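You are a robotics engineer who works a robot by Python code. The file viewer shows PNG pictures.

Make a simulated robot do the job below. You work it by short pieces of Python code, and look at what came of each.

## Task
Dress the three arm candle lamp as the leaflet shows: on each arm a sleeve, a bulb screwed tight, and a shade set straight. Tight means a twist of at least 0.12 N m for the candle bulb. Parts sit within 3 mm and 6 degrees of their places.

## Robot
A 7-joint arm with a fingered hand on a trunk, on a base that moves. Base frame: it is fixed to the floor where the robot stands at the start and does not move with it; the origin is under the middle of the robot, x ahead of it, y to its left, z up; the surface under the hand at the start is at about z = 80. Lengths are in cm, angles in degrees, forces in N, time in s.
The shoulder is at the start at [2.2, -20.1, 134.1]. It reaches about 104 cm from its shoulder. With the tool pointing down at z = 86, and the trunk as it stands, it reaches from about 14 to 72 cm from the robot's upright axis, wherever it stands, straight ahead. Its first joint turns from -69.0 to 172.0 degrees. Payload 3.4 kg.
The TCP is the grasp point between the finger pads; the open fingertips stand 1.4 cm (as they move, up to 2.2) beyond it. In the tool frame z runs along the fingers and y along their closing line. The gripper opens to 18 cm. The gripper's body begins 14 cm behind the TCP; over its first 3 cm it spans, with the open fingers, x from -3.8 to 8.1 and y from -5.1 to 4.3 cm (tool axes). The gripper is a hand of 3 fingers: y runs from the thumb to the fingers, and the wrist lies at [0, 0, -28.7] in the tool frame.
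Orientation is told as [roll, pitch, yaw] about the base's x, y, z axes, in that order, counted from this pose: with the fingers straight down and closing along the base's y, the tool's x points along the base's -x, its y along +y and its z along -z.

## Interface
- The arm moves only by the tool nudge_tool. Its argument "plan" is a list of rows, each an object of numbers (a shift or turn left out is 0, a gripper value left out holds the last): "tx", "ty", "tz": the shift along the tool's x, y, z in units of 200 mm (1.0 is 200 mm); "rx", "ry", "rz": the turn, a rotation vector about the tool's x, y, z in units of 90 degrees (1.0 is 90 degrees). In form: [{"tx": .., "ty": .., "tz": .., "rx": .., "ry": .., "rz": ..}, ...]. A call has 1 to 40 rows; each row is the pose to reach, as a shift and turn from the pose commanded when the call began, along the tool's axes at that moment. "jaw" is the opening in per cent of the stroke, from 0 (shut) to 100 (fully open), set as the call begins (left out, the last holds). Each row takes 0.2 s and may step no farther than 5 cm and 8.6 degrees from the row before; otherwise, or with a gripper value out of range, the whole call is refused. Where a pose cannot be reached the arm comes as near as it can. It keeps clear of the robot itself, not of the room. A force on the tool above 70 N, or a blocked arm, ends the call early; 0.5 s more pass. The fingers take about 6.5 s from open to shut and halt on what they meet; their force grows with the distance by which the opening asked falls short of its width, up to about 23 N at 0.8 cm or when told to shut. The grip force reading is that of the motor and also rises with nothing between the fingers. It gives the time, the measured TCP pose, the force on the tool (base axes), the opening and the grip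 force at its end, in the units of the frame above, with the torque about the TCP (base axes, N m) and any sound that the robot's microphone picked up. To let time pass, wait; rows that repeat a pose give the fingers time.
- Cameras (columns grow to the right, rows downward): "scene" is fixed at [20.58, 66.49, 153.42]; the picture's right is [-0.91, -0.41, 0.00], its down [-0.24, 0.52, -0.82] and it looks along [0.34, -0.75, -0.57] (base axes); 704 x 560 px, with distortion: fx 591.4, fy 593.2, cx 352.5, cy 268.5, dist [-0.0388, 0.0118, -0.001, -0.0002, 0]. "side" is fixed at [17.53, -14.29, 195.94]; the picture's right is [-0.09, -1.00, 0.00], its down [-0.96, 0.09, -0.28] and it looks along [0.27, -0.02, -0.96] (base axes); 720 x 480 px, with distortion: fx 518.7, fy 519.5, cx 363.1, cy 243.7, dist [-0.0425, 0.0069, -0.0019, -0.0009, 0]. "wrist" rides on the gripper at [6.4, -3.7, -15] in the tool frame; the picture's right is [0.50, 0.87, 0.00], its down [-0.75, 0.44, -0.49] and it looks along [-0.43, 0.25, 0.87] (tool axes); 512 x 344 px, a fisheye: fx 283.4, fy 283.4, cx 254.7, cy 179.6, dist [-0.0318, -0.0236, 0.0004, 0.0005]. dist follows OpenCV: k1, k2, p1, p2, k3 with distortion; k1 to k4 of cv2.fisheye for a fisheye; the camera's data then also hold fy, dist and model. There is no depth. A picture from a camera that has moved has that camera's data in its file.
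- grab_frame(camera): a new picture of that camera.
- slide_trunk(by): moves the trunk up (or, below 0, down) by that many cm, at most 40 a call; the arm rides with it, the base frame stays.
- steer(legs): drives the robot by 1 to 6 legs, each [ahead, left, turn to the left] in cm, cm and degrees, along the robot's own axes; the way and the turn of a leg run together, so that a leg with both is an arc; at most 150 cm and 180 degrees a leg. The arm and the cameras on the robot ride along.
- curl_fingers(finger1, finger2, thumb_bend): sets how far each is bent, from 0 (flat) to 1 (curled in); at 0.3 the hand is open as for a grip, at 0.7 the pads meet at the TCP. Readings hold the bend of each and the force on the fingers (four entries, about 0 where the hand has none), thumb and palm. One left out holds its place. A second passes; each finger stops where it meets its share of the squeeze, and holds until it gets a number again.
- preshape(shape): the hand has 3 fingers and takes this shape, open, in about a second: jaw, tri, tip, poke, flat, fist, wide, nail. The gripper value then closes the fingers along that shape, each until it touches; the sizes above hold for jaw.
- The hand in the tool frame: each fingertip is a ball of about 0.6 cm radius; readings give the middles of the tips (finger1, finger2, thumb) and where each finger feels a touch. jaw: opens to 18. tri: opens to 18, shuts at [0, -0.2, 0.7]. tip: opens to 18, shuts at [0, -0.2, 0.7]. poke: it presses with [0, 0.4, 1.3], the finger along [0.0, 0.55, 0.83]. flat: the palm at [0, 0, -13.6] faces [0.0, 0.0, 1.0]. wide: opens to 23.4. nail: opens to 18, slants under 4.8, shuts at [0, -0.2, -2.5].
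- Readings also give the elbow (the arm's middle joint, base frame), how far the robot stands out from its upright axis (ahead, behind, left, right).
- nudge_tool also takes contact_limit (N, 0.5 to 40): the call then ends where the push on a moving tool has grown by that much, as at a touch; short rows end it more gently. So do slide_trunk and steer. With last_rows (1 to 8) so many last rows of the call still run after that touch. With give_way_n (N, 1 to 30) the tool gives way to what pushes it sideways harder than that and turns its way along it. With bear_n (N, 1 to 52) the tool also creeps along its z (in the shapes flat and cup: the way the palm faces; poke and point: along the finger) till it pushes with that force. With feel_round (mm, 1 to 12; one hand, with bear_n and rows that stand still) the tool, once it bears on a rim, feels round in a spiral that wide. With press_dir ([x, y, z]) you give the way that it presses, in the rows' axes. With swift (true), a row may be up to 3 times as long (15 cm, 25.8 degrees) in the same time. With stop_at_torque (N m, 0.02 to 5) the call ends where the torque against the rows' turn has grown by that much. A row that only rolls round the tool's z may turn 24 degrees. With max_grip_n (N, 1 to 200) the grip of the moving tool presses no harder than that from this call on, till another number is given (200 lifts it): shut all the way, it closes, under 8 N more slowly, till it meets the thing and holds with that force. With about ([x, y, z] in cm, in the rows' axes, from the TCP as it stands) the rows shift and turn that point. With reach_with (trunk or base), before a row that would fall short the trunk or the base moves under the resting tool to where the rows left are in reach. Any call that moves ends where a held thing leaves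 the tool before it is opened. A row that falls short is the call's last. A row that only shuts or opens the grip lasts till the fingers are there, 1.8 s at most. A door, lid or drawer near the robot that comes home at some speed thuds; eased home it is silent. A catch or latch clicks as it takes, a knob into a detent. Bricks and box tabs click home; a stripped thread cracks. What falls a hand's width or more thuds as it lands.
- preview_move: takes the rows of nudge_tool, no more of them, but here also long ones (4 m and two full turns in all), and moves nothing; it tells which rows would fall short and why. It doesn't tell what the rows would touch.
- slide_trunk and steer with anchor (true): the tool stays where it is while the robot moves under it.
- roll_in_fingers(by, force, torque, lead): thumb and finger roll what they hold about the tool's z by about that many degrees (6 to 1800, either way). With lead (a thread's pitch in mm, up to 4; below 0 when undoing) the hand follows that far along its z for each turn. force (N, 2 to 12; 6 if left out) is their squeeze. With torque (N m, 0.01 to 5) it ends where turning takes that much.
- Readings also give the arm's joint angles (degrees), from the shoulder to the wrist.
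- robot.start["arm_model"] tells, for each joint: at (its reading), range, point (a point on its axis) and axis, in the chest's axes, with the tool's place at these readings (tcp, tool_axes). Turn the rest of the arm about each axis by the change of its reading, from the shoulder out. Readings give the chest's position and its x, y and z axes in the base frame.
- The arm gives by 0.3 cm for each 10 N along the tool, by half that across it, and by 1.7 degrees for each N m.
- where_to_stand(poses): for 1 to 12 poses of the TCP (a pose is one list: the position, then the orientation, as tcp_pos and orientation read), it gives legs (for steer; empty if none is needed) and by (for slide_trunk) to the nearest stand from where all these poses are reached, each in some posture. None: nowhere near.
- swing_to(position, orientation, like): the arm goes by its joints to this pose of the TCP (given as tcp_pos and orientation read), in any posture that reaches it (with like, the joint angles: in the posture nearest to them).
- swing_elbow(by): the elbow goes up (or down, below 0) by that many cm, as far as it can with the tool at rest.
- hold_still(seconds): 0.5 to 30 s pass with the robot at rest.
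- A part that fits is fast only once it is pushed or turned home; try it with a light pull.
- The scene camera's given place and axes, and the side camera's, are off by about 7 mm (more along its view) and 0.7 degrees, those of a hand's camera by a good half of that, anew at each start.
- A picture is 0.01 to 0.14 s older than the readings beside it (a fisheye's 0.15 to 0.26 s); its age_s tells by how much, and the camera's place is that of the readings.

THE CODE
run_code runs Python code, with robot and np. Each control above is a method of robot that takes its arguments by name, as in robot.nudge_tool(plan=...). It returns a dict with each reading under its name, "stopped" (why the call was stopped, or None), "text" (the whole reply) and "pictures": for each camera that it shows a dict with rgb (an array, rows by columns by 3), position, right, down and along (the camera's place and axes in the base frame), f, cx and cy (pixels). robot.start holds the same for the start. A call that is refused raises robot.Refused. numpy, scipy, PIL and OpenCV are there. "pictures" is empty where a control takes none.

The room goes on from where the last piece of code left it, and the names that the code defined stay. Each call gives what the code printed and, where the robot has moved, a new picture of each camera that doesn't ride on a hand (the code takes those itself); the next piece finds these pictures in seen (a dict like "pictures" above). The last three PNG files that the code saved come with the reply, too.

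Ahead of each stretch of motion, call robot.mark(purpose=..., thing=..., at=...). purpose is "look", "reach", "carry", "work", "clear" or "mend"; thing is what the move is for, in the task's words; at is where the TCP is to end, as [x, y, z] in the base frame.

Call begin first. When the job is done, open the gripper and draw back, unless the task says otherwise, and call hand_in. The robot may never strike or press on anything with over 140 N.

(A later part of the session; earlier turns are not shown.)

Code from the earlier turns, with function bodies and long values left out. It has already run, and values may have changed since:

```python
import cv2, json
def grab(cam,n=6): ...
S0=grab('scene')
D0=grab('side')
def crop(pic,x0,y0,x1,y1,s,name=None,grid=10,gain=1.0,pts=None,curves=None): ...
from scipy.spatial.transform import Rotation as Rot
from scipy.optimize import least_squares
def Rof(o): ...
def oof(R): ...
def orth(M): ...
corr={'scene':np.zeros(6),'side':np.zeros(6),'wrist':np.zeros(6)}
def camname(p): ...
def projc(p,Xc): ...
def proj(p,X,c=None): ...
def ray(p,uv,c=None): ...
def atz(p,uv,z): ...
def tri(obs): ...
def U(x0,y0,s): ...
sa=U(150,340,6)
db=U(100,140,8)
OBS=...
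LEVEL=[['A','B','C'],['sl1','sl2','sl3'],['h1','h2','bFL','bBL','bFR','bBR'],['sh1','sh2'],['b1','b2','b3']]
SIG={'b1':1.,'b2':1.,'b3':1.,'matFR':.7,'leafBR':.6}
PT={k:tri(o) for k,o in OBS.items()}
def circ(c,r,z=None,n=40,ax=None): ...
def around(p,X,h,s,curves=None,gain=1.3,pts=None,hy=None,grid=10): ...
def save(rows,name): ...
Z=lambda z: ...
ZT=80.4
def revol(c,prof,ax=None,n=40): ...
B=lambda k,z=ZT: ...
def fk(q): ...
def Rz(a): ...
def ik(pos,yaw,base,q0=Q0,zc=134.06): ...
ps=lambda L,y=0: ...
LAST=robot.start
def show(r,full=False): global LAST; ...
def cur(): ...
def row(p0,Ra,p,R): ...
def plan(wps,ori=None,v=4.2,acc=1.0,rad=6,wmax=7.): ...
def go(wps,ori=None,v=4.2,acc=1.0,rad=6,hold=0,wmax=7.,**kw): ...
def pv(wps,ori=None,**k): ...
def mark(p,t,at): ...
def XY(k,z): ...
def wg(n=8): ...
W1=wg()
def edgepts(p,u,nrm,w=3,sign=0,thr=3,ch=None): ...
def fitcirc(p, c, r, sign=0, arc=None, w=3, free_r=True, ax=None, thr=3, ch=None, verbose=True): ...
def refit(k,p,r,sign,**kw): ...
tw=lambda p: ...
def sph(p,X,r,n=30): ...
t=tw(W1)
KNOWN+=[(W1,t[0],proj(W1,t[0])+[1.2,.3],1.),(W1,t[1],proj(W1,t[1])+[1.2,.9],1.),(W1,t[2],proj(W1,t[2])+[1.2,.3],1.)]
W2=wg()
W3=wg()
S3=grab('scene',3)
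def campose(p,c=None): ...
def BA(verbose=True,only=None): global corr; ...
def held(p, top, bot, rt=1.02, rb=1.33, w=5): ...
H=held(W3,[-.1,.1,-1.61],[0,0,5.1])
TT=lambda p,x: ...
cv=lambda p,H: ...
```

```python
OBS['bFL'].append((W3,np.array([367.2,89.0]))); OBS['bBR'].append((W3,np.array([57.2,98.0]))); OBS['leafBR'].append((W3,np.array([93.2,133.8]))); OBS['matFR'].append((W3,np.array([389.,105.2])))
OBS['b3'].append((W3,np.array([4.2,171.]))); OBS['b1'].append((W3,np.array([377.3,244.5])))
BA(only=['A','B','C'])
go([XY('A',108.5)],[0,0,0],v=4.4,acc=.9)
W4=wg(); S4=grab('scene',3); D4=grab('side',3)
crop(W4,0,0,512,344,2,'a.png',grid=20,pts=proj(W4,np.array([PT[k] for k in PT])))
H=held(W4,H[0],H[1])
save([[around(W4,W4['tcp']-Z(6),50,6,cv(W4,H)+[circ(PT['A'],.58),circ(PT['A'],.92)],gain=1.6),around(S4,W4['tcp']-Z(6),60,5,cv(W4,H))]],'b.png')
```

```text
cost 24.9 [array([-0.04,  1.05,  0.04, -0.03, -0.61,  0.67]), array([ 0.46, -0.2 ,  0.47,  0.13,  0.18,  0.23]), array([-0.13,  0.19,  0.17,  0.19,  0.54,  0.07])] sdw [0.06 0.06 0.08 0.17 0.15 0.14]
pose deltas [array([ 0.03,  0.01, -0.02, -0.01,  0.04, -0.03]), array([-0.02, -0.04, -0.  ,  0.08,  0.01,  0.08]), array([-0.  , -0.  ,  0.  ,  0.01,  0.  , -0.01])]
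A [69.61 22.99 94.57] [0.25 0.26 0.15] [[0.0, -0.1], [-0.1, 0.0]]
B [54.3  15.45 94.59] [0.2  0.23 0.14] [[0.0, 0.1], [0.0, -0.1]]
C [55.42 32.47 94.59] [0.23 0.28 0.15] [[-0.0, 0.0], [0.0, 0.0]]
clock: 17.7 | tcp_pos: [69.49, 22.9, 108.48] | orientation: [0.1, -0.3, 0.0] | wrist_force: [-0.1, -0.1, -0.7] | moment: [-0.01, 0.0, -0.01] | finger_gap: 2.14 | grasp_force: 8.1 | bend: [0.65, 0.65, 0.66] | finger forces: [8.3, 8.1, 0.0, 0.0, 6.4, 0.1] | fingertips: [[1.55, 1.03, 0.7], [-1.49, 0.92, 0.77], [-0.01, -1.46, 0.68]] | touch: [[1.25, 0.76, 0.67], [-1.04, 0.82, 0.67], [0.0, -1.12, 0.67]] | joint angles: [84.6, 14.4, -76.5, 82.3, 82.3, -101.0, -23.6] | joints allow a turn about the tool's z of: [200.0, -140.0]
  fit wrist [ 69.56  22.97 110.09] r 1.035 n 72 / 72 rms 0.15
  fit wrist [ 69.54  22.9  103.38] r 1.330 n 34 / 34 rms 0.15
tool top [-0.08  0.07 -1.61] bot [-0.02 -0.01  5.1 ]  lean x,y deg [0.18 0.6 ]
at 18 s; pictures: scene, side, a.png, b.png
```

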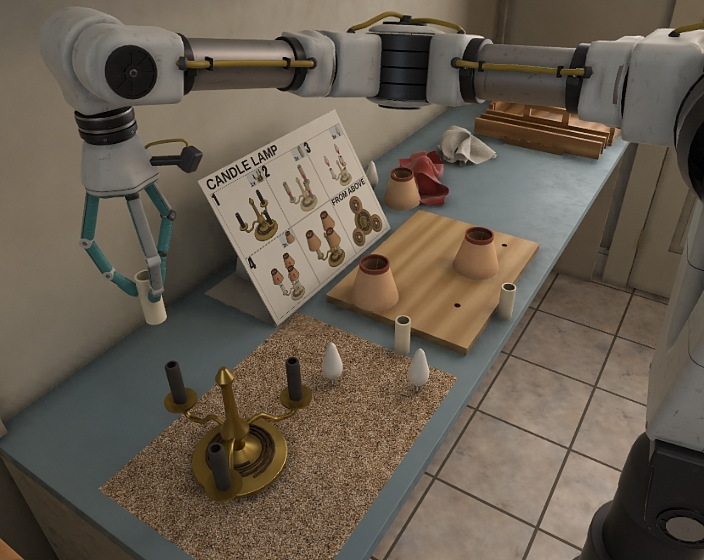

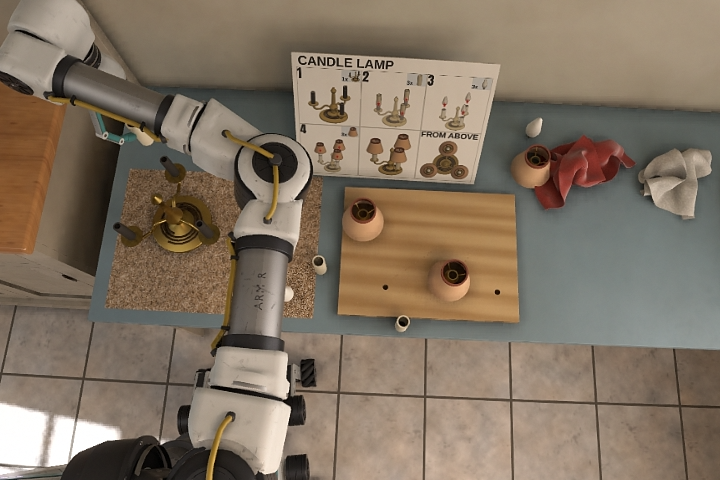

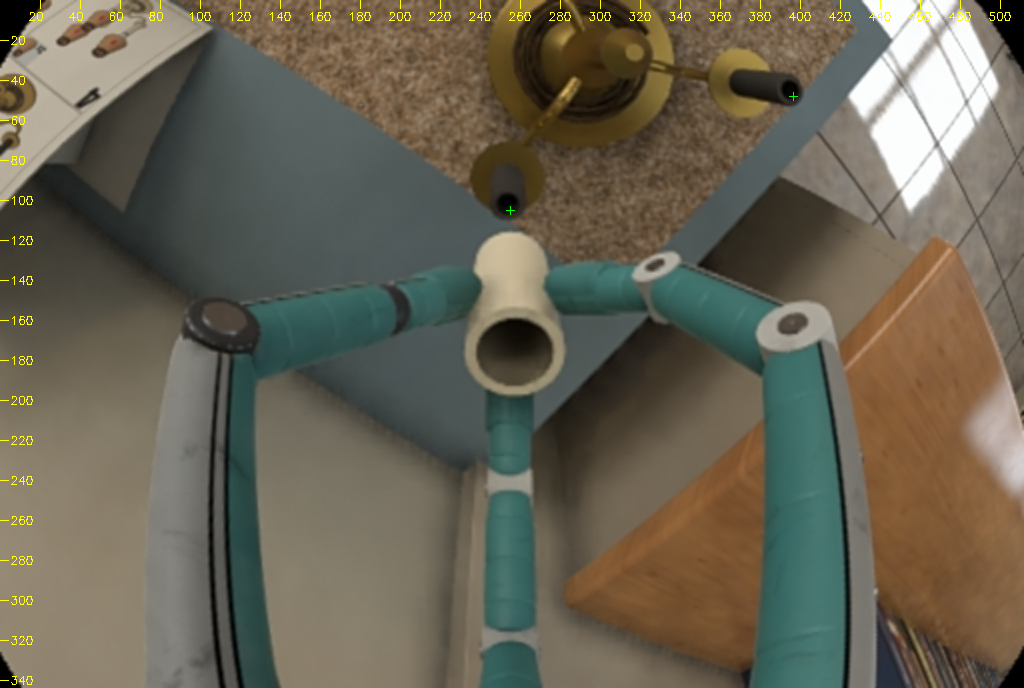

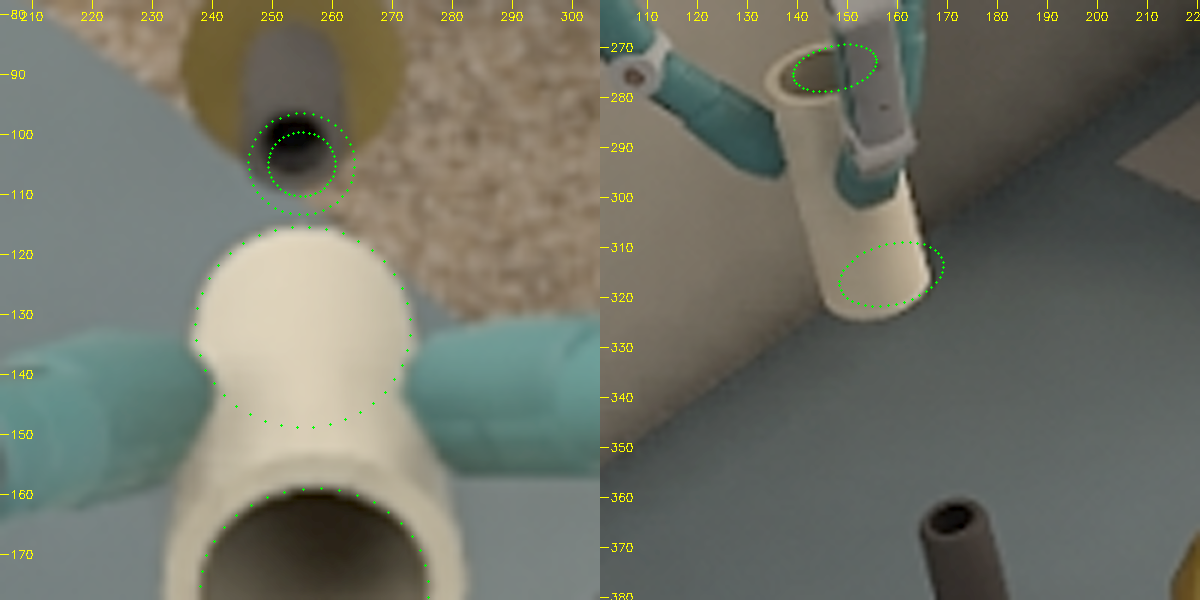

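```python
def seed(k,p,uv,r,sign,z=None,**kw):
    z=PT[k][2] if z is None else z
    c,rr=fitcirc(p,atz(p,uv,z),r,sign,**kw); OBS[k]=[(q,v) for q,v in OBS.get(k,[]) if q is not p]+[(p,proj(p,c))]; return c
ca=seed('A',W4,(253.5,101.3),.56,1,w=1.5,thr=1.5); cc=seed('C',W4,(395.3,45.2),.56,1,w=1.2,thr=1.5,free_r=False)
t4=seed('t4',S4,(144.3,275.6),1.02,1,z=110.09,w=1.5,arc=(-90,100),free_r=False); b4=seed('u4',S4,(156,317.6),1.35,-1,z=103.38,arc=(0,90),w=2,free_r=False)
OBS['t4'].append((W4,proj(W4,TT(W4,H[0])))); OBS['u4'].append((W4,proj(W4,TT(W4,H[1]))))
H3=held(W3,H[0],H[1])
t3=seed('t3',S3,(453.8,171.5),1.02,1,z=107.67,w=1.5); b3_=seed('u3',S3,(450.5,206.5),1.35,-1,z=100.96,arc=(0,90),w=2,free_r=False,ch=[1,0,-1])
OBS['t3'].append((W3,proj(W3,TT(W3,H3[0]))))
d4=seed('u4',D4,proj(D4,TT(W4,H[1])+[.3,.3,0]),1.35,-1,z=103.38,arc=(0,90),w=2.5,free_r=False)
save([[around(W4,ca,16,10,[circ(ca,.56),circ(ca,.9)],gain=2),around(W4,cc,16,10,[circ(cc,.56),circ(cc,.9)],gain=2),around(D4,d4,16,10,[circ(d4,1.35)])],
      [around(S4,W4['tcp']-Z(2),32,8,[circ(t4,1.02),circ(b4,1.35)]),around(S3,W3['tcp']-Z(2),32,8,[circ(t3,1.02),circ(b3_,1.35)])]],'a.png')
BA(only=['A','B','C','t3','t4','u4','sl1','sl2','b1','b2'])
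IT=lambda p,X:p['R'].T@(X-p['tcp'])
print(IT(W3,PT['t3']),IT(W4,PT['t4']),IT(W4,PT['u4']))
```

```text
fit wrist [69.37 22.69 94.57] r 0.578 n 72 / 72 rms 0.14
  fit wrist [55.26 32.14 94.59] r 0.560 n 58 / 72 rms 0.08
  fit scene [ 69.76  23.31 110.09] r 1.020 n 40 / 40 rms 0.10
  fit scene [ 69.56  23.47 103.38] r 1.350 n 36 / 36 rms 0.08
  fit wrist [ 43.89 -25.   107.67] r 1.044 n 72 / 72 rms 0.14
  fit wrist [ 43.84 -25.03 100.96] r 1.330 n 34 / 34 rms 0.13
tool top [-0.06  0.21 -1.61] bot [0.01 0.18 5.1 ]  lean x,y deg [0.46 0.29]
  fit scene [ 43.91 -25.14 107.67] r 0.969 n 72 / 72 rms 0.19
  fit scene [ 43.85 -24.79 100.96] r 1.350 n 36 / 36 rms 0.10
  fit side [ 69.73  23.1  103.38] r 1.350 n 28 / 36 rms 0.17
cost 26.3 [array([ 0.11,  0.99,  0.47, -0.01, -0.6 ,  0.62]), array([ 0.38, -0.2 ,  0.75,  0.09,  0.28,  0.19]), array([-0.14,  0.2 ,  0.16,  0.21,  0.55,  0.04])] sdw [0.05 0.05 0.08 0.13 0.14 0.11]
pose deltas [array([ 0.  ,  0.02,  0.  , -0.05,  0.03,  0.01]), array([ 0.04,  0.01, -0.01,  0.  ,  0.04, -0.04]), array([-0.03, -0.07, -0.02,  0.16, -0.02,  0.06]), array([-0.  ,  0.  , -0.  , -0.  ,  0.  , -0.01])]
A [69.39 22.73 94.62] [0.1  0.09 0.12] [[0.1, -0.1], [-0.0, 0.0], [0.0, 0.1]]
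B [54.16 15.22 94.64] [0.09 0.09 0.12] [[0.0, 0.1], [0.1, -0.1]]
C [55.27 32.16 94.63] [0.1  0.1  0.12] [[-0.0, 0.0], [0.0, -0.0], [0.0, -0.0]]
sl1 [46.03 -8.02 87.06] [0.08 0.08 0.09] [[-0.1, -0.1], [-0.0, 0.0], [0.1, -0.1]]
sl2 [ 31.44 -24.68  87.07] [0.07 0.06 0.09] [[-0.1, -0.0], [-0.3, 0.1], [0.0, 0.0], [-0.1, -0.1]]
b1 [53.7   4.09 89.09] [0.13 0.15 0.15] [[-0.1, 0.0], [0.3, -0.3], [0.1, -0.5], [0.3, 0.2]]
b2 [40.24 -0.29 89.09] [0.15 0.18 0.16] [[0.4, -0.1], [-0.3, -0.4]]
t4 [ 69.61  23.02 110.03] [0.1  0.08 0.12] [[-0.1, -0.0], [0.0, -0.0]]
u4 [ 69.64  22.98 103.12] [0.1  0.09 0.13] [[-0.1, -0.0], [-0.1, -0.0], [-0.1, 0.1]]
t3 [ 43.8  -25.07 107.77] [0.07 0.06 0.09] [[-0.0, -0.0], [0.0, -0.0]]
[ 0.02  0.13 -1.71] [-0.13  0.12 -1.55] [-0.12  0.07  5.36]
at 18 s; pictures: a.png
```

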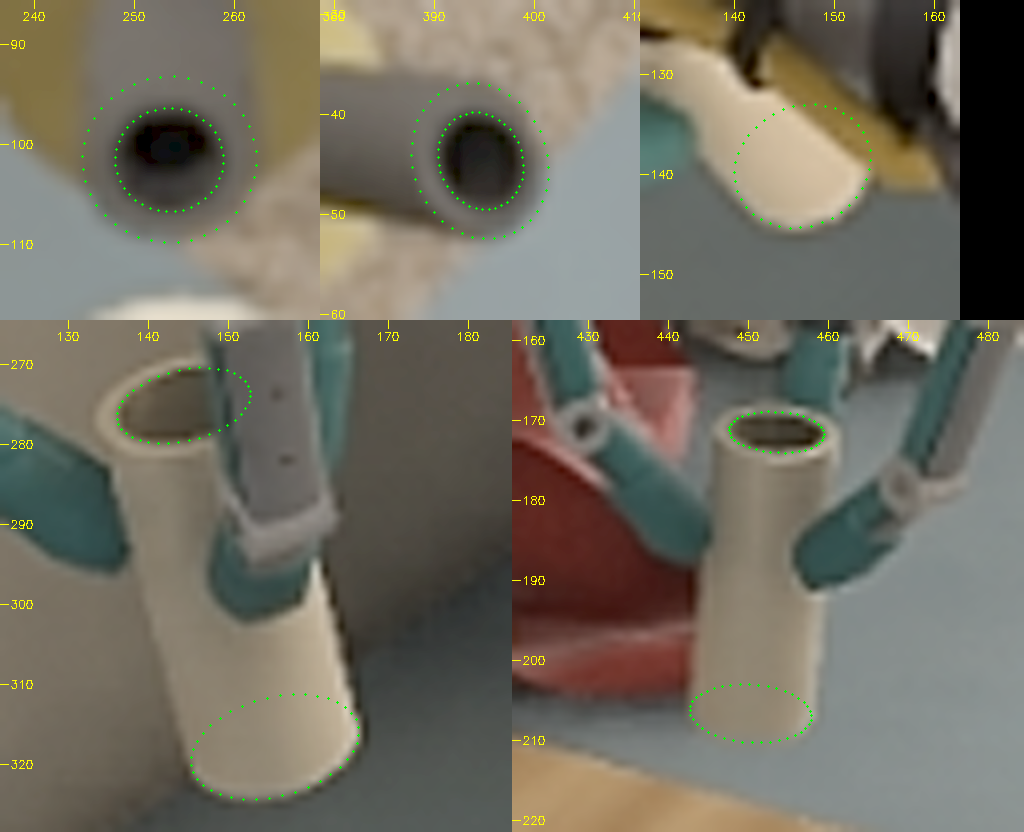

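```python
ZT=80.2
p0,_=cur(); tgt=p0+(PT['A']+Z(.6)-PT['u4'])
go([tgt],None,v=2,acc=.6)
W5=wg(); S5=grab('scene',3); D5=grab('side',3)
H=held(W5,[-.13,.12,-1.55],[-.12,.07,5.36])
def botfix(W,S,D,H,side=True):
    g=TT(W,H[1]); obs=[(W,proj(W,g))]
    c,_=fitcirc(S,g,1.35,-1,arc=(0,90),w=2,free_r=False); obs.append((S,proj(S,c)))
    print('w+s',tri(obs))
    if side:
        c,_=fitcirc(D,g,1.35,-1,arc=(0,80),w=2,free_r=False); obs.append((D,proj(D,c))); print('s+d',tri(obs[1:]))
    return tri(obs)
u=botfix(W5,S5,D5,H); print(u,u-PT['A'])
k='A'; cs=[circ(PT[k],.9),circ(PT[k]-Z(7),.9),circ(PT[k]-Z(7),2.35),circ(u,1.35)]
save([[around(W5,u,36,6,cs,gain=1.6),around(S5,u,24,9,cs),around(D5,u,18,12,cs)]],'b.png')
```

```text
clock: 19.5 | tcp_pos: [69.25, 22.71, 100.55] | orientation: [0.1, -0.2, 0.0] | wrist_force: [-0.5, -0.8, 0.2] | moment: [0.04, 0.02, 0.03] | finger_gap: 2.14 | grasp_force: 8.0 | bend: [0.65, 0.65, 0.66] | finger forces: [8.3, 8.1, 0.0, 0.1, 6.4, 0.1] | fingertips: [[1.55, 1.03, 0.7], [-1.49, 0.92, 0.77], [-0.01, -1.46, 0.68]] | touch: [[1.15, 0.77, 0.68], [-1.14, 0.84, 0.71], [-0.02, -1.08, 0.76]] | joint angles: [78.2, 15.2, -79.4, 83.1, 77.0, -95.7, -24.0] | joints allow a turn about the tool's z of: [200.0, -140.0]
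  fit wrist [ 69.21  22.86 102.1 ] r 1.041 n 72 / 72 rms 0.15
  fit wrist [69.21 22.8  95.19] r 1.330 n 34 / 34 rms 0.18
tool top [ 0.04  0.15 -1.55] bot [0.06 0.08 5.36]  lean x,y deg [-0.04  0.43]
  fit scene [69.32 22.7  95.19] r 1.350 n 36 / 36 rms 0.10
w+s [69.19 22.79 95.31]
  fit side [69.37 22.75 95.19] r 1.350 n 29 / 32 rms 0.41
s+d [69.32 22.72 95.22]
[69.25 22.75 95.27] [-0.14  0.03  0.65]
at 19 s; pictures: scene, side, b.png
```

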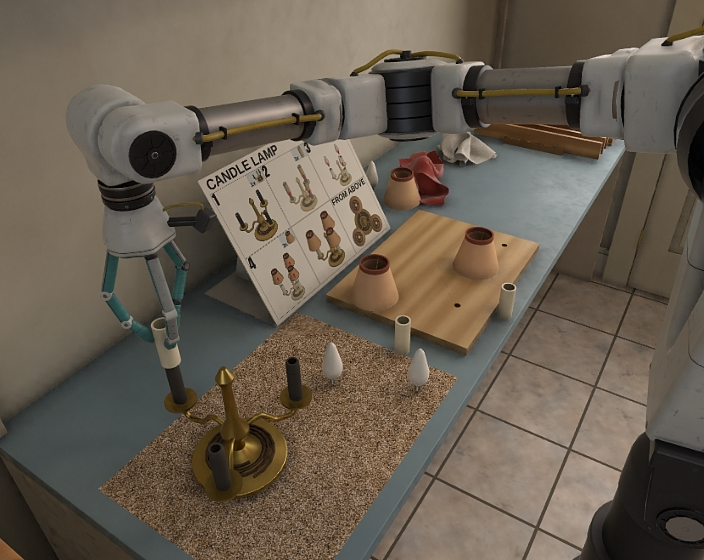

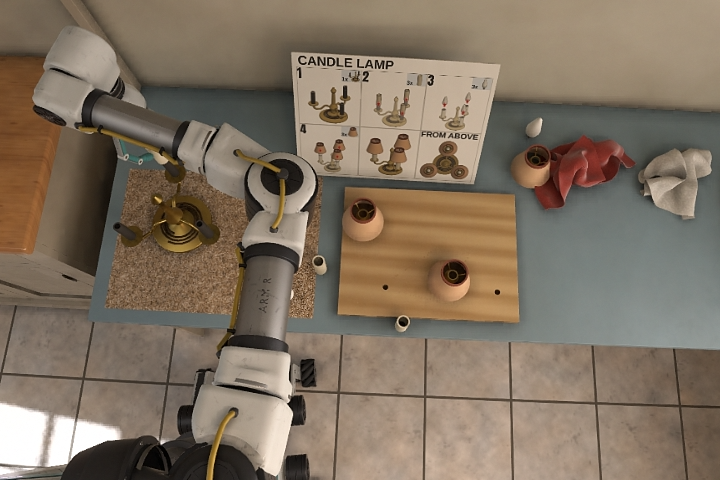

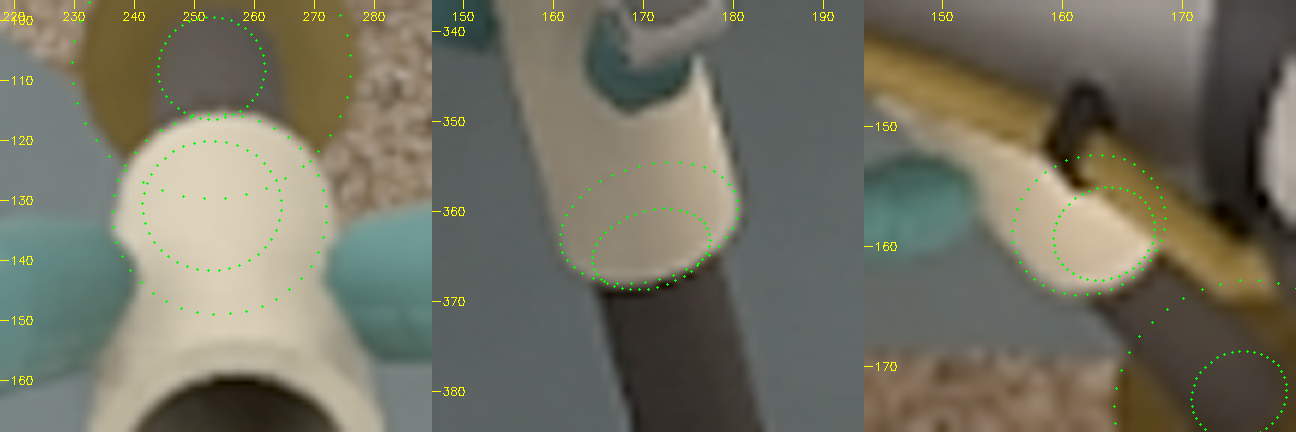

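```python
def rel(ds,**kw):
    p0,Ra=cur(); return show(robot.nudge_tool(plan=[row(p0,Ra,p0+np.array(d,float),Ra) for d in ds],**kw))
mark('carry','sleeve',[69.35,22.7,92.9])
r=rel([[.1,-.02,-z] for z in [.15,.4,.65,.9,1.2,1.7]+list(np.arange(2.2,7.3,.5))+[7.45,7.65,7.85,8.0]],contact_limit=3)
W6=wg(); S6=grab('scene',3)
save([[around(W6,W6['tcp'],50,6,cs[:3],gain=1.6),around(S6,PT['A']-Z(2),40,7.5,cs[:3])]],'b.png')
```

```text
clock: 21.9 | tcp_pos: [69.22, 22.71, 98.21] | orientation: [0.1, -0.3, 0.0] | wrist_force: [0.9, -0.7, 0.6] | moment: [0.04, 0.02, 0.05] | finger_gap: 2.38 | grasp_force: 7.9 | bend: [0.65, 0.65, 0.65] | finger forces: [8.6, 8.3, 0.0, 0.1, 5.9, 0.1] | fingertips: [[1.54, 1.03, 0.64], [-1.49, 0.92, 0.77], [-0.01, -1.46, 0.68]] | touch: [[1.13, 0.87, 0.59], [-1.04, 0.77, 0.72], [0.01, -1.11, 0.69]] | joint angles: [76.4, 14.9, -80.1, 82.0, 75.4, -94.0, -24.7] | joints allow a turn about the tool's z of: [210.0, -140.0] | stopped in row 10: the force on the tool changed by as much as was asked; the commanded pose now lies on the row's line, as far along as the tool got
at 22 s; pictures: scene, side, b.png
```

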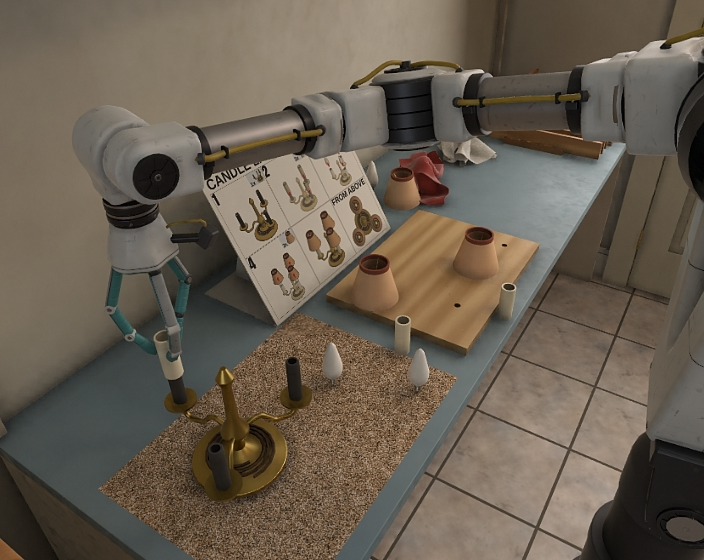

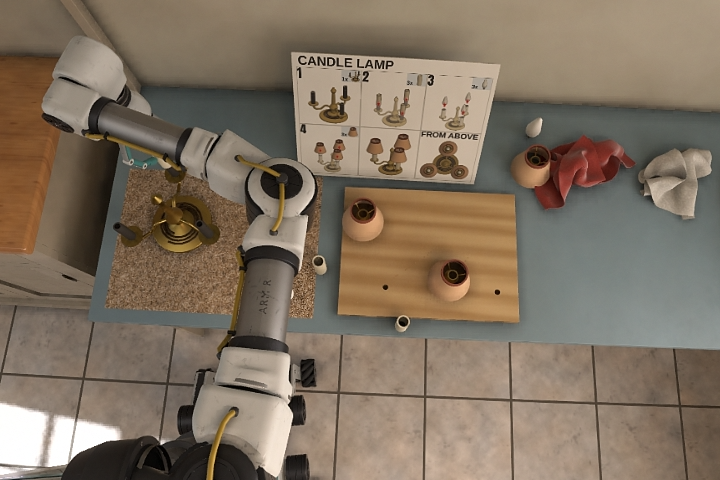

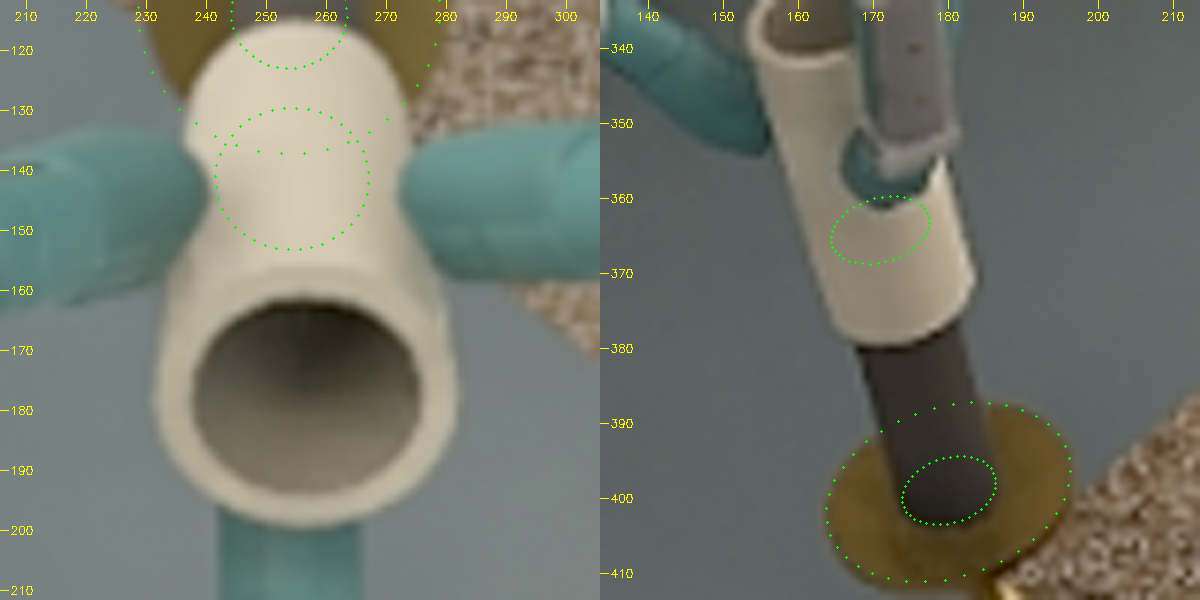

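```python
D6=grab('side',3)
H6=held(W6,H[0],H[1]); u=botfix(W6,S6,D6,H6); print(u-PT['A'])
c,_=fitcirc(S6,TT(W6,H6[0]),1.02,1,w=2,arc=(-90,100),free_r=False); t=tri([(S6,proj(S6,c)),(W6,proj(W6,TT(W6,H6[0])))]); print(t-PT['A'],IT(W6,t))
for p in(W4,W5,W6,S0,S6,D0): fitcirc(p,PT['A']-Z(7),2.3,1,ch=[0,0,1],arc=(0,100),w=2.5)
```

```text
fit wrist [69.4  22.85 99.76] r 1.044 n 72 / 72 rms 0.18
  fit wrist [69.26 22.73 92.85] r 1.330 n 34 / 34 rms 0.21
tool top [-0.19  0.14 -1.55] bot [-0.01  0.01  5.36]  lean x,y deg [1.24 0.93]
  fit scene [69.44 22.58 92.85] r 1.350 n 36 / 36 rms 0.15
w+s [69.24 22.72 93.05]
  fit side [69.42 22.81 92.85] r 1.350 n 28 / 32 rms 0.48
s+d [69.3  22.73 93.05]
[-0.13 -0.   -1.55]
  fit scene [69.56 22.7  99.76] r 1.020 n 40 / 40 rms 0.07
[-0.01  0.1   5.28] [-0.17  0.12 -1.69]
  fit wrist [69.39 22.72 87.62] r 2.394 n 38 / 40 rms 0.43
  fit wrist [69.25 22.81 87.62] r 2.380 n 36 / 40 rms 0.40
  fit wrist [69.25 22.82 87.62] r 2.390 n 37 / 40 rms 0.33
  fit scene [69.14 22.95 87.62] r 2.372 n 37 / 40 rms 0.18
  fit scene [69.14 22.95 87.62] r 2.374 n 36 / 40 rms 0.19
  fit side [69.27 22.71 87.62] r 2.421 n 40 / 40 rms 0.28
at 22 s; pictures: none, as the robot has not moved
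```

```python
def upright(axis):
    a=np.array(axis,float)/np.linalg.norm(axis); w=np.cross(a,[0,0,1.]); return Rot.from_rotvec(w/np.linalg.norm(w)*np.arcsin(np.linalg.norm(w))).as_matrix()
p0,Ra=cur(); Rb=upright([.13,.10,6.9])@Ra
zs=[0,.1,.25,.45,.7,1.0,1.4,1.9,2.4,2.9,3.4,3.9,4.4,4.8,5.1,5.3,5.5,5.7]
r=show(robot.nudge_tool(plan=[row(p0,Ra,p0+[0,0,-z],Rb) for z in zs],contact_limit=5))
W7=wg(); S7=grab('scene',3)
save([[around(W7,W7['tcp'],50,6,cs[:3],gain=1.6),around(S7,PT['A']-Z(2),40,7.5,cs[:3])]],'b.png')
```

```text
clock: 25.8 | tcp_pos: [69.36, 22.66, 92.67] | orientation: [0.4, -1.1, 0.0] | wrist_force: [-0.6, -0.6, 4.2] | moment: [-0.02, 0.02, -0.01] | finger_gap: 2.32 | grasp_force: 8.5 | bend: [0.65, 0.65, 0.65] | finger forces: [8.6, 7.8, 0.0, 0.0, 6.4, 0.1] | fingertips: [[1.54, 1.03, 0.64], [-1.49, 0.92, 0.77], [0.0, -1.65, 0.69]] | touch: [[1.17, 0.74, 0.66], [-1.1, 0.84, 0.69], [-0.05, -1.25, 0.69]] | joint angles: [72.2, 14.9, -82.1, 80.7, 71.2, -89.2, -25.5] | joints allow a turn about the tool's z of: [240.0, -140.0]
at 26 s; pictures: scene, side, b.png
```

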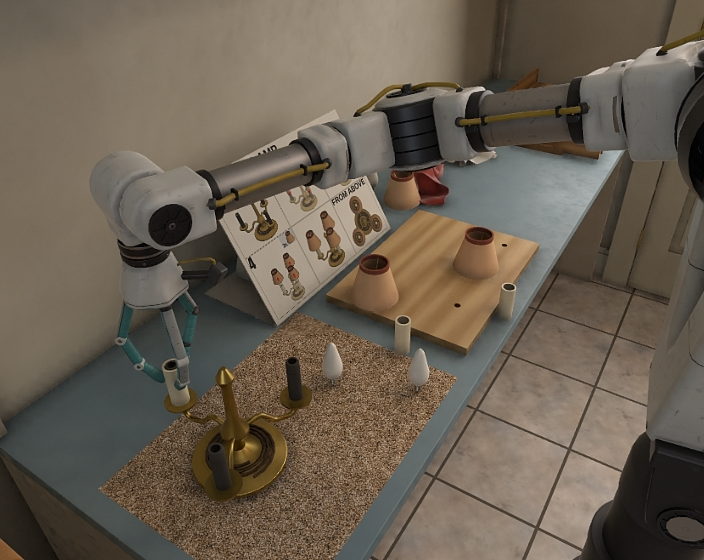

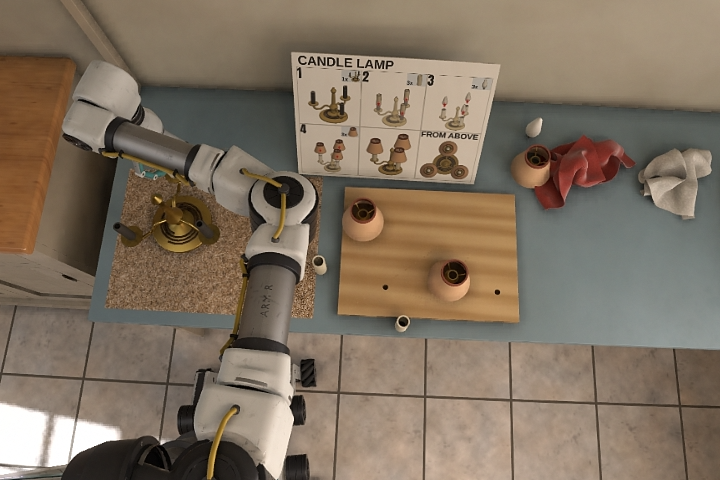

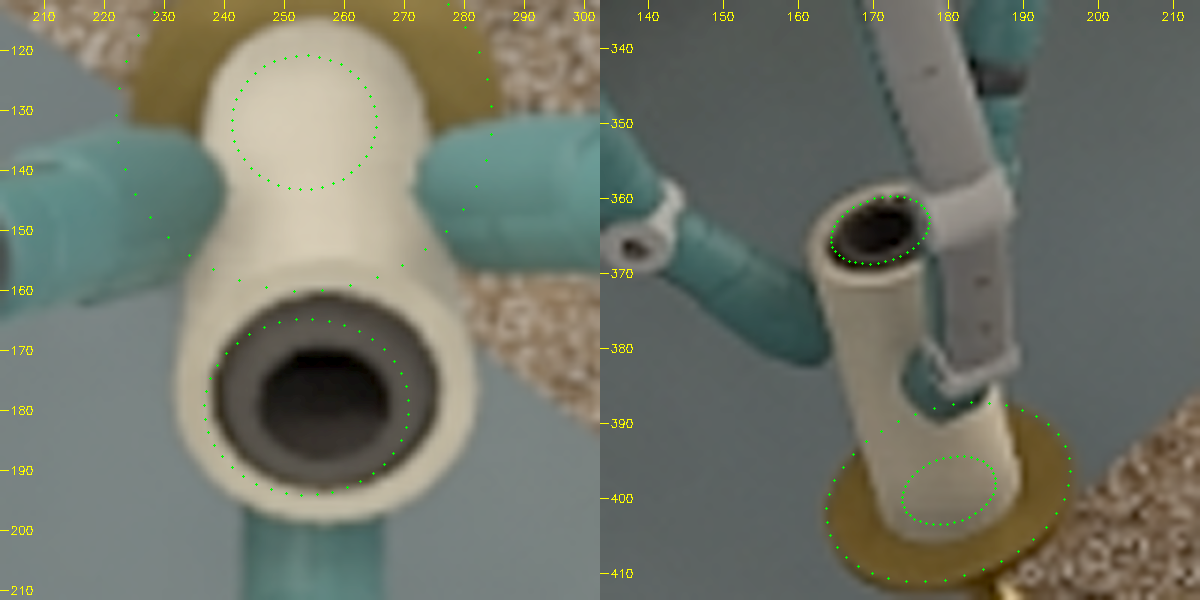

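```python
seed('A',W7,(256.6,179),.58,1,w=2,thr=1.5)
mark('clear','sleeve',XY('A',104))
show(robot.nudge_tool(plan=[{}],jaw=27))
mark('reach','sleeve',XY('sl2',85.4))
wps=[XY('A',105),[54,-6,103],XY('sl2',98),XY('sl2',90)]
pv(wps,[0,0,0],v=4.6,acc=1.1)
go(wps,[0,0,0],v=4.6,acc=1.1)
W8=wg(); S8=grab('scene',3); D8=grab('side',3)
c,_=fitcirc(W8,PT['sl2'],1.02,1,w=4); print(IT(W8,c),c-W8['tcp'])
save([[around(W8,W8['tcp'],70,4,[circ(c,1.02),circ(c,1.35,ZT)],gain=1.2),around(S8,PT['A']-Z(2),35,8,cs[:3])]],'b.png')
```

```text
fit wrist [69.27 22.83 94.62] r 0.587 n 72 / 72 rms 0.12
clock: 28.0 | tcp_pos: [69.41, 22.66, 92.65] | orientation: [0.4, -1.1, 0.0] | wrist_force: [0.7, 0.8, 0.3] | mean force: [-0.19, -0.3, 0.75] | moment: [0.02, 0.02, 0.0] | finger_gap: 4.87 | grasp_force: 0.2 | bend: [0.59, 0.59, 0.59] | finger forces: [0.0, 0.1, 0.1, 0.1, 0.0, 0.1] | fingertips: [[2.58, 1.48, 0.71], [-2.54, 1.46, 0.73], [0.07, -3.1, 0.68]] | joint angles: [72.2, 14.8, -82.0, 80.6, 71.2, -89.3, -25.6] | joints allow a turn about the tool's z of: [240.0, -140.0]
every row is in reach
fingertips at the last pose, as now bent (base frame): [[28.7, -23.2, 88.9], [33.9, -23.2, 88.9], [31.3, -27.8, 88.9]]
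clock: 33.6 | tcp_pos: [31.48, -24.78, 89.54] | orientation: [0.2, 0.1, 0.1] | wrist_force: [-0.2, 0.9, 0.5] | moment: [0.01, 0.0, -0.02] | finger_gap: 4.91 | grasp_force: 0.0 | bend: [0.59, 0.59, 0.59] | finger forces: [0.0, 0.0, 0.1, 0.0, 0.0, 0.0] | fingertips: [[2.58, 1.48, 0.71], [-2.54, 1.46, 0.73], [0.07, -3.1, 0.68]] | joint angles: [52.0, 105.1, -90.2, 139.2, 65.8, -59.0, -49.2] | joints allow a turn about the tool's z of: [220.0, -120.0]
  fit wrist [ 31.51 -24.63  87.07] r 1.031 n 72 / 72 rms 0.13
[-0.04  0.14  2.47] [ 0.03  0.15 -2.47]
at 34 s; pictures: scene, side, b.png
```

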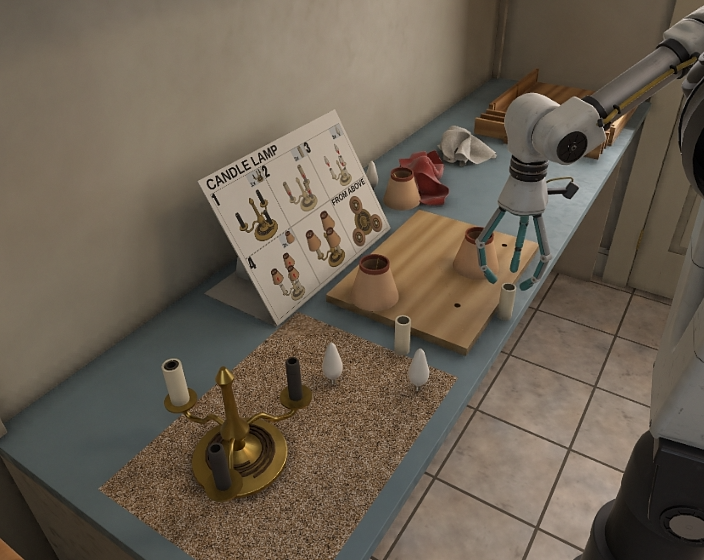

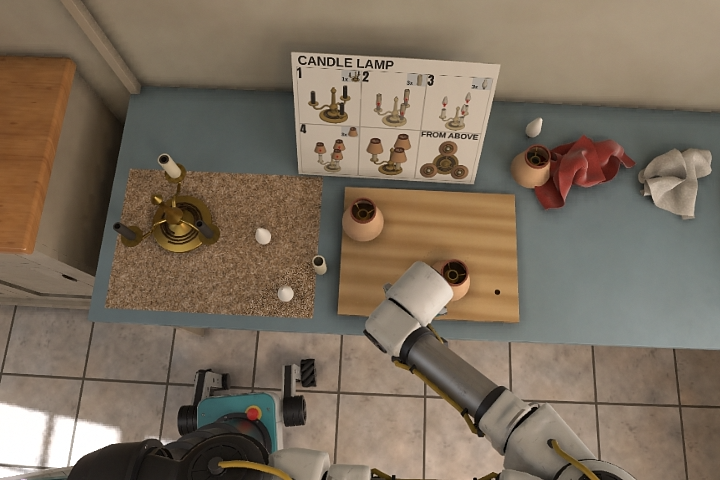

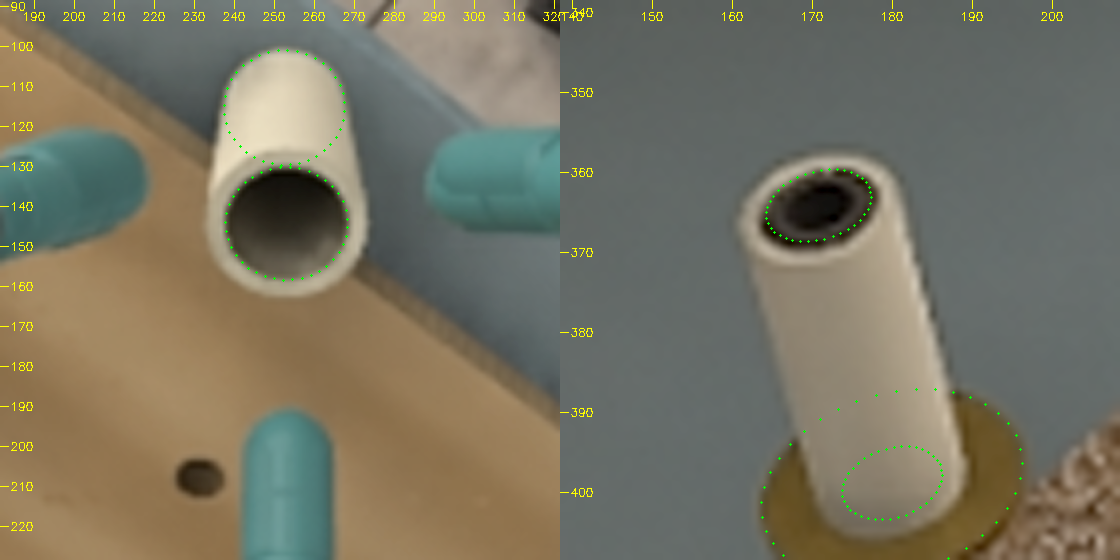

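```python
refit('sl2',W8,1.02,1,w=4); refit('h1',W8,.6,1,w=3)
BA(only=['A','B','C','sl1','sl2'])
p0,_=cur()
go([[p0[0],p0[1]+.03,85.3]],[0,0,0],v=1.6,acc=.6,jaw=20)
show(robot.nudge_tool(plan=[{}],jaw=0,max_grip_n=8))
W9=wg(); zt=PT['sl2'][2]-W9['tcp'][2]; H=held(W9,[-.05,.12,-zt],[-.05,.1,6.9-zt])
if 1.9<LAST['finger_gap']<2.7 and LAST['grasp_force']>5:
    mark('carry','sleeve',XY('C',92.7))
    go([[p0[0],p0[1],99],[50,-10,106],XY('C',109),XY('C',106.5)],[0,0,0],v=4.6,acc=1.0)
    W10=wg(); S10=grab('scene',3); D10=grab('side',3)
    H=held(W10,H[0],H[1]); u=botfix(W10,S10,D10,H,False)
    k='C'; cs=[circ(PT[k],.58),circ(PT[k]-Z(7),.9),circ(PT[k]-Z(7),2.35),circ(u,1.35)]
    save([[around(W10,u,50,6,cs,gain=1.6),around(S10,u,60,5,cs)]],'b.png')
```

```text
fit wrist [ 31.51 -24.63  87.07] r 1.031 n 72 / 72 rms 0.13
  fit wrist [ 40.14 -22.05  81.93] r 0.590 n 72 / 72 rms 0.15
cost 28.0 [array([ 0.15,  1.02,  0.45, -0.  , -0.62,  0.59]), array([ 0.38, -0.2 ,  0.72,  0.08,  0.26,  0.14]), array([-0.15,  0.19,  0.15,  0.21,  0.6 ,  0.03])] sdw [0.05 0.05 0.08 0.12 0.12 0.11]
pose deltas [array([ 0.03,  0.01, -0.01, -0.01,  0.03, -0.05]), array([-0.02, -0.07, -0.02,  0.15, -0.02,  0.06]), array([ 0.01, -0.04, -0.01,  0.05,  0.  ,  0.  ]), array([-0.  ,  0.01,  0.  , -0.02,  0.01, -0.01])]
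A [69.32 22.78 94.64] [0.08 0.07 0.12] [[0.1, -0.1], [-0.1, 0.1], [0.1, 0.1], [-0.0, 0.0]]
B [54.11 15.26 94.66] [0.07 0.07 0.12] [[0.0, 0.1], [0.1, -0.1]]
C [55.2  32.2  94.65] [0.08 0.08 0.12] [[-0.0, 0.0], [0.0, -0.0], [0.0, -0.0]]
sl1 [46.   -7.99 87.07] [0.07 0.07 0.09] [[-0.1, -0.1], [-0.0, 0.0], [0.1, -0.1]]
sl2 [ 31.44 -24.67  87.08] [0.05 0.05 0.08] [[-0.1, -0.1], [-0.3, 0.1], [0.0, 0.1], [-0.1, -0.1], [0.0, -0.1]]
clock: 35.0 | tcp_pos: [31.36, -24.73, 85.49] | orientation: [0.2, 0.1, 0.1] | wrist_force: [0.0, 0.3, 0.0] | moment: [-0.04, 0.0, 0.01] | finger_gap: 3.63 | grasp_force: 0.1 | bend: [0.62, 0.62, 0.62] | finger forces: [0.1, 0.0, 0.0, 0.1, 0.0, 0.0] | fingertips: [[2.14, 1.2, 0.69], [-2.11, 1.14, 0.68], [0.03, -2.42, 0.69]] | joint angles: [48.8, 101.1, -93.9, 135.5, 59.6, -54.5, -45.9] | joints allow a turn about the tool's z of: [220.0, -120.0]
clock: 36.2 | tcp_pos: [31.34, -24.7, 85.47] | orientation: [0.2, 0.1, 0.1] | wrist_force: [0.7, 0.0, 0.1] | mean force: [0.09, -0.09, 0.14] | moment: [0.02, 0.01, -0.01] | finger_gap: 2.36 | grasp_force: 5.6 | bend: [0.65, 0.65, 0.65] | finger forces: [4.1, 4.8, 0.0, 0.0, 4.8, 0.0] | fingertips: [[1.53, 0.89, 0.69], [-1.52, 0.99, 0.7], [-0.02, -1.65, 0.68]] | touch: [[1.26, 0.68, 0.73], [-1.18, 0.69, 0.66], [-0.14, -1.21, 0.73]] | joint angles: [48.8, 101.1, -93.9, 135.6, 59.5, -54.5, -45.9] | joints allow a turn about the tool's z of: [220.0, -120.0]
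  fit wrist [ 31.51 -24.36  87.08] r 1.033 n 72 / 72 rms 0.19
  fit wrist [ 31.5  -24.5   80.18] r 1.330 n 34 / 34 rms 0.17
tool top [-0.17  0.35 -1.61] bot [-0.17  0.18  5.29]  lean x,y deg [0.09 1.18]
clock: 41.5 | tcp_pos: [55.44, 32.28, 106.47] | orientation: [-0.1, -0.3, 0.0] | wrist_force: [-0.4, 0.3, -0.2] | moment: [0.01, -0.02, -0.01] | finger_gap: 2.3 | grasp_force: 7.7 | bend: [0.66, 0.65, 0.65] | finger forces: [5.8, 7.0, 0.1, 0.1, 7.1, 0.1] | fingertips: [[1.36, 0.84, 0.55], [-1.59, 0.79, 0.7], [0.0, -1.74, 0.71]] | touch: [[1.03, 0.62, 0.56], [-1.36, 0.62, 0.63], [-0.07, -1.27, 0.73]] | joint angles: [83.9, 11.6, -81.3, 104.5, 85.2, -98.8, 1.9] | joints allow a turn about the tool's z of: [170.0, -170.0]
  fit wrist [ 55.56  32.29 108.08] r 1.040 n 72 / 72 rms 0.16
  fit wrist [ 55.48  32.24 101.18] r 1.330 n 34 / 34 rms 0.13
tool top [-0.13  0.01 -1.61] bot [-0.01 -0.03  5.29]  lean x,y deg [0.66 0.4 ]
  fit scene [ 55.52  32.27 101.18] r 1.350 n 36 / 36 rms 0.10
w+s [ 55.51  32.25 101.17]
at 42 s; pictures: scene, side, b.png
```

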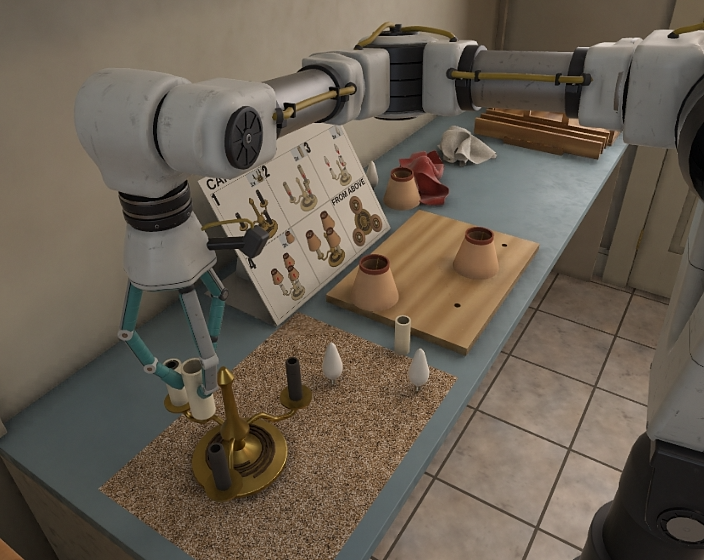

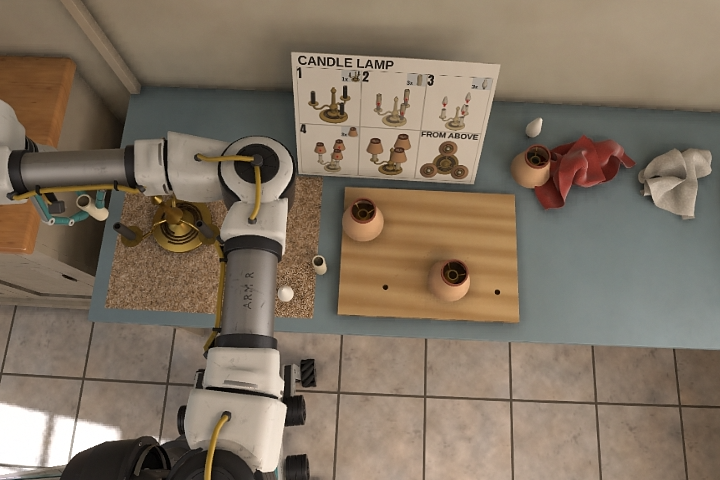

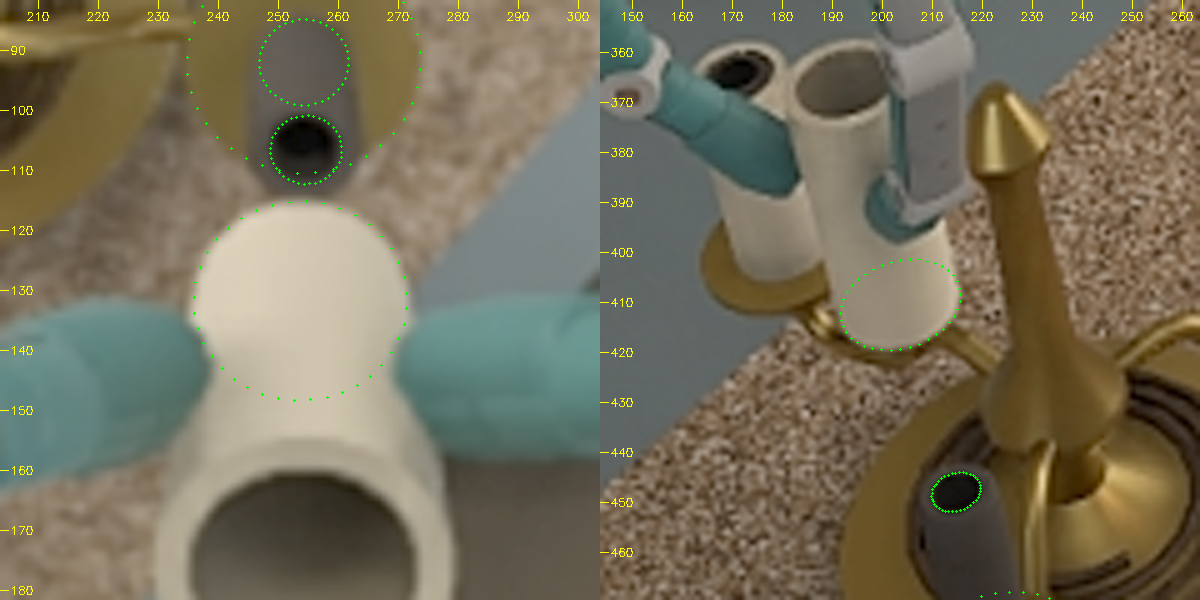

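```python
def sleeve_to_rim(k,W,S,D,H):
    c,_=fitcirc(W,PT[k],.58,1,w=2,thr=1.5); u=botfix(W,S,D,H,False)
    sock=tri([(W,proj(W,c)),OBS[k][0]]); print('sock',sock,'u',u)
    p0,Ra=cur(); Rb=upright(Ra@(H[0]-H[1]))@Ra
    tgt=np.array([sock[0],sock[1],PT[k][2]+.6])-Rb@(Ra.T@(u-p0))
    go([tgt],Rb,v=2,acc=.6)
    W=wg(); S=grab('scene',3); D=grab('side',3)
    H=held(W,H[0],H[1]); u=botfix(W,S,D,H); print('offset',u-PT[k])
    pw,_=fitcirc(W,PT[k]-Z(7),2.38,1,ch=[0,0,1],arc=(0,100),w=2.5); print('pan seen by wrist',pw-PT[k])
    cs=[circ(PT[k],.9),circ(PT[k]-Z(7),.9),circ(PT[k]-Z(7),2.35),circ(u,1.35)]
    save([[around(W,u,36,6,cs,gain=1.6),around(S,u,24,9,cs),around(D,u,18,12,cs)]],'b.png')
    return W,S,D,H,u
refit('C',W10,.58,1,w=2,thr=1.5)
W11,S11,D11,H,u=sleeve_to_rim('C',W10,S10,D10,H)
```

```text
fit wrist [55.2  32.17 94.65] r 0.566 n 70 / 72 rms 0.11
  fit wrist [55.2  32.17 94.65] r 0.566 n 70 / 72 rms 0.11
  fit scene [ 55.52  32.27 101.18] r 1.350 n 36 / 36 rms 0.10
w+s [ 55.51  32.25 101.17]
sock [55.21 32.18 94.62] u [ 55.51  32.25 101.17]
clock: 43.3 | tcp_pos: [54.93, 32.15, 100.45] | orientation: [0.2, -0.6, 0.0] | wrist_force: [0.1, 0.2, 0.2] | moment: [-0.01, -0.02, 0.01] | finger_gap: 2.37 | grasp_force: 7.2 | bend: [0.65, 0.65, 0.65] | finger forces: [5.0, 6.2, 0.0, 0.0, 6.1, 0.1] | fingertips: [[1.53, 0.76, 0.6], [-1.48, 0.87, 0.78], [0.0, -1.74, 0.71]] | touch: [[1.17, 0.6, 0.67], [-1.22, 0.64, 0.65], [-0.07, -1.35, 0.68]] | joint angles: [79.9, 12.6, -86.0, 105.5, 79.7, -94.3, 2.1] | joints allow a turn about the tool's z of: [170.0, -170.0]
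  fit wrist [ 55.07  32.01 102.06] r 1.043 n 72 / 72 rms 0.17
  fit wrist [55.13 32.1  95.17] r 1.330 n 34 / 34 rms 0.16
tool top [-0.16 -0.13 -1.61] bot [-0.15 -0.07  5.29]  lean x,y deg [-0.51 -0.71]
  fit scene [55.14 32.07 95.17] r 1.350 n 36 / 36 rms 0.09
w+s [55.12 32.09 95.2 ]
  fit side [55.13 32.21 95.17] r 1.350 n 32 / 32 rms 0.11
s+d [55.07 32.15 95.29]
offset [-0.11 -0.08  0.62]
  fit wrist [55.33 32.11 87.65] r 2.467 n 36 / 40 rms 0.49
pan seen by wrist [ 0.13 -0.09 -7.  ]
at 43 s; pictures: scene, side, b.png
```

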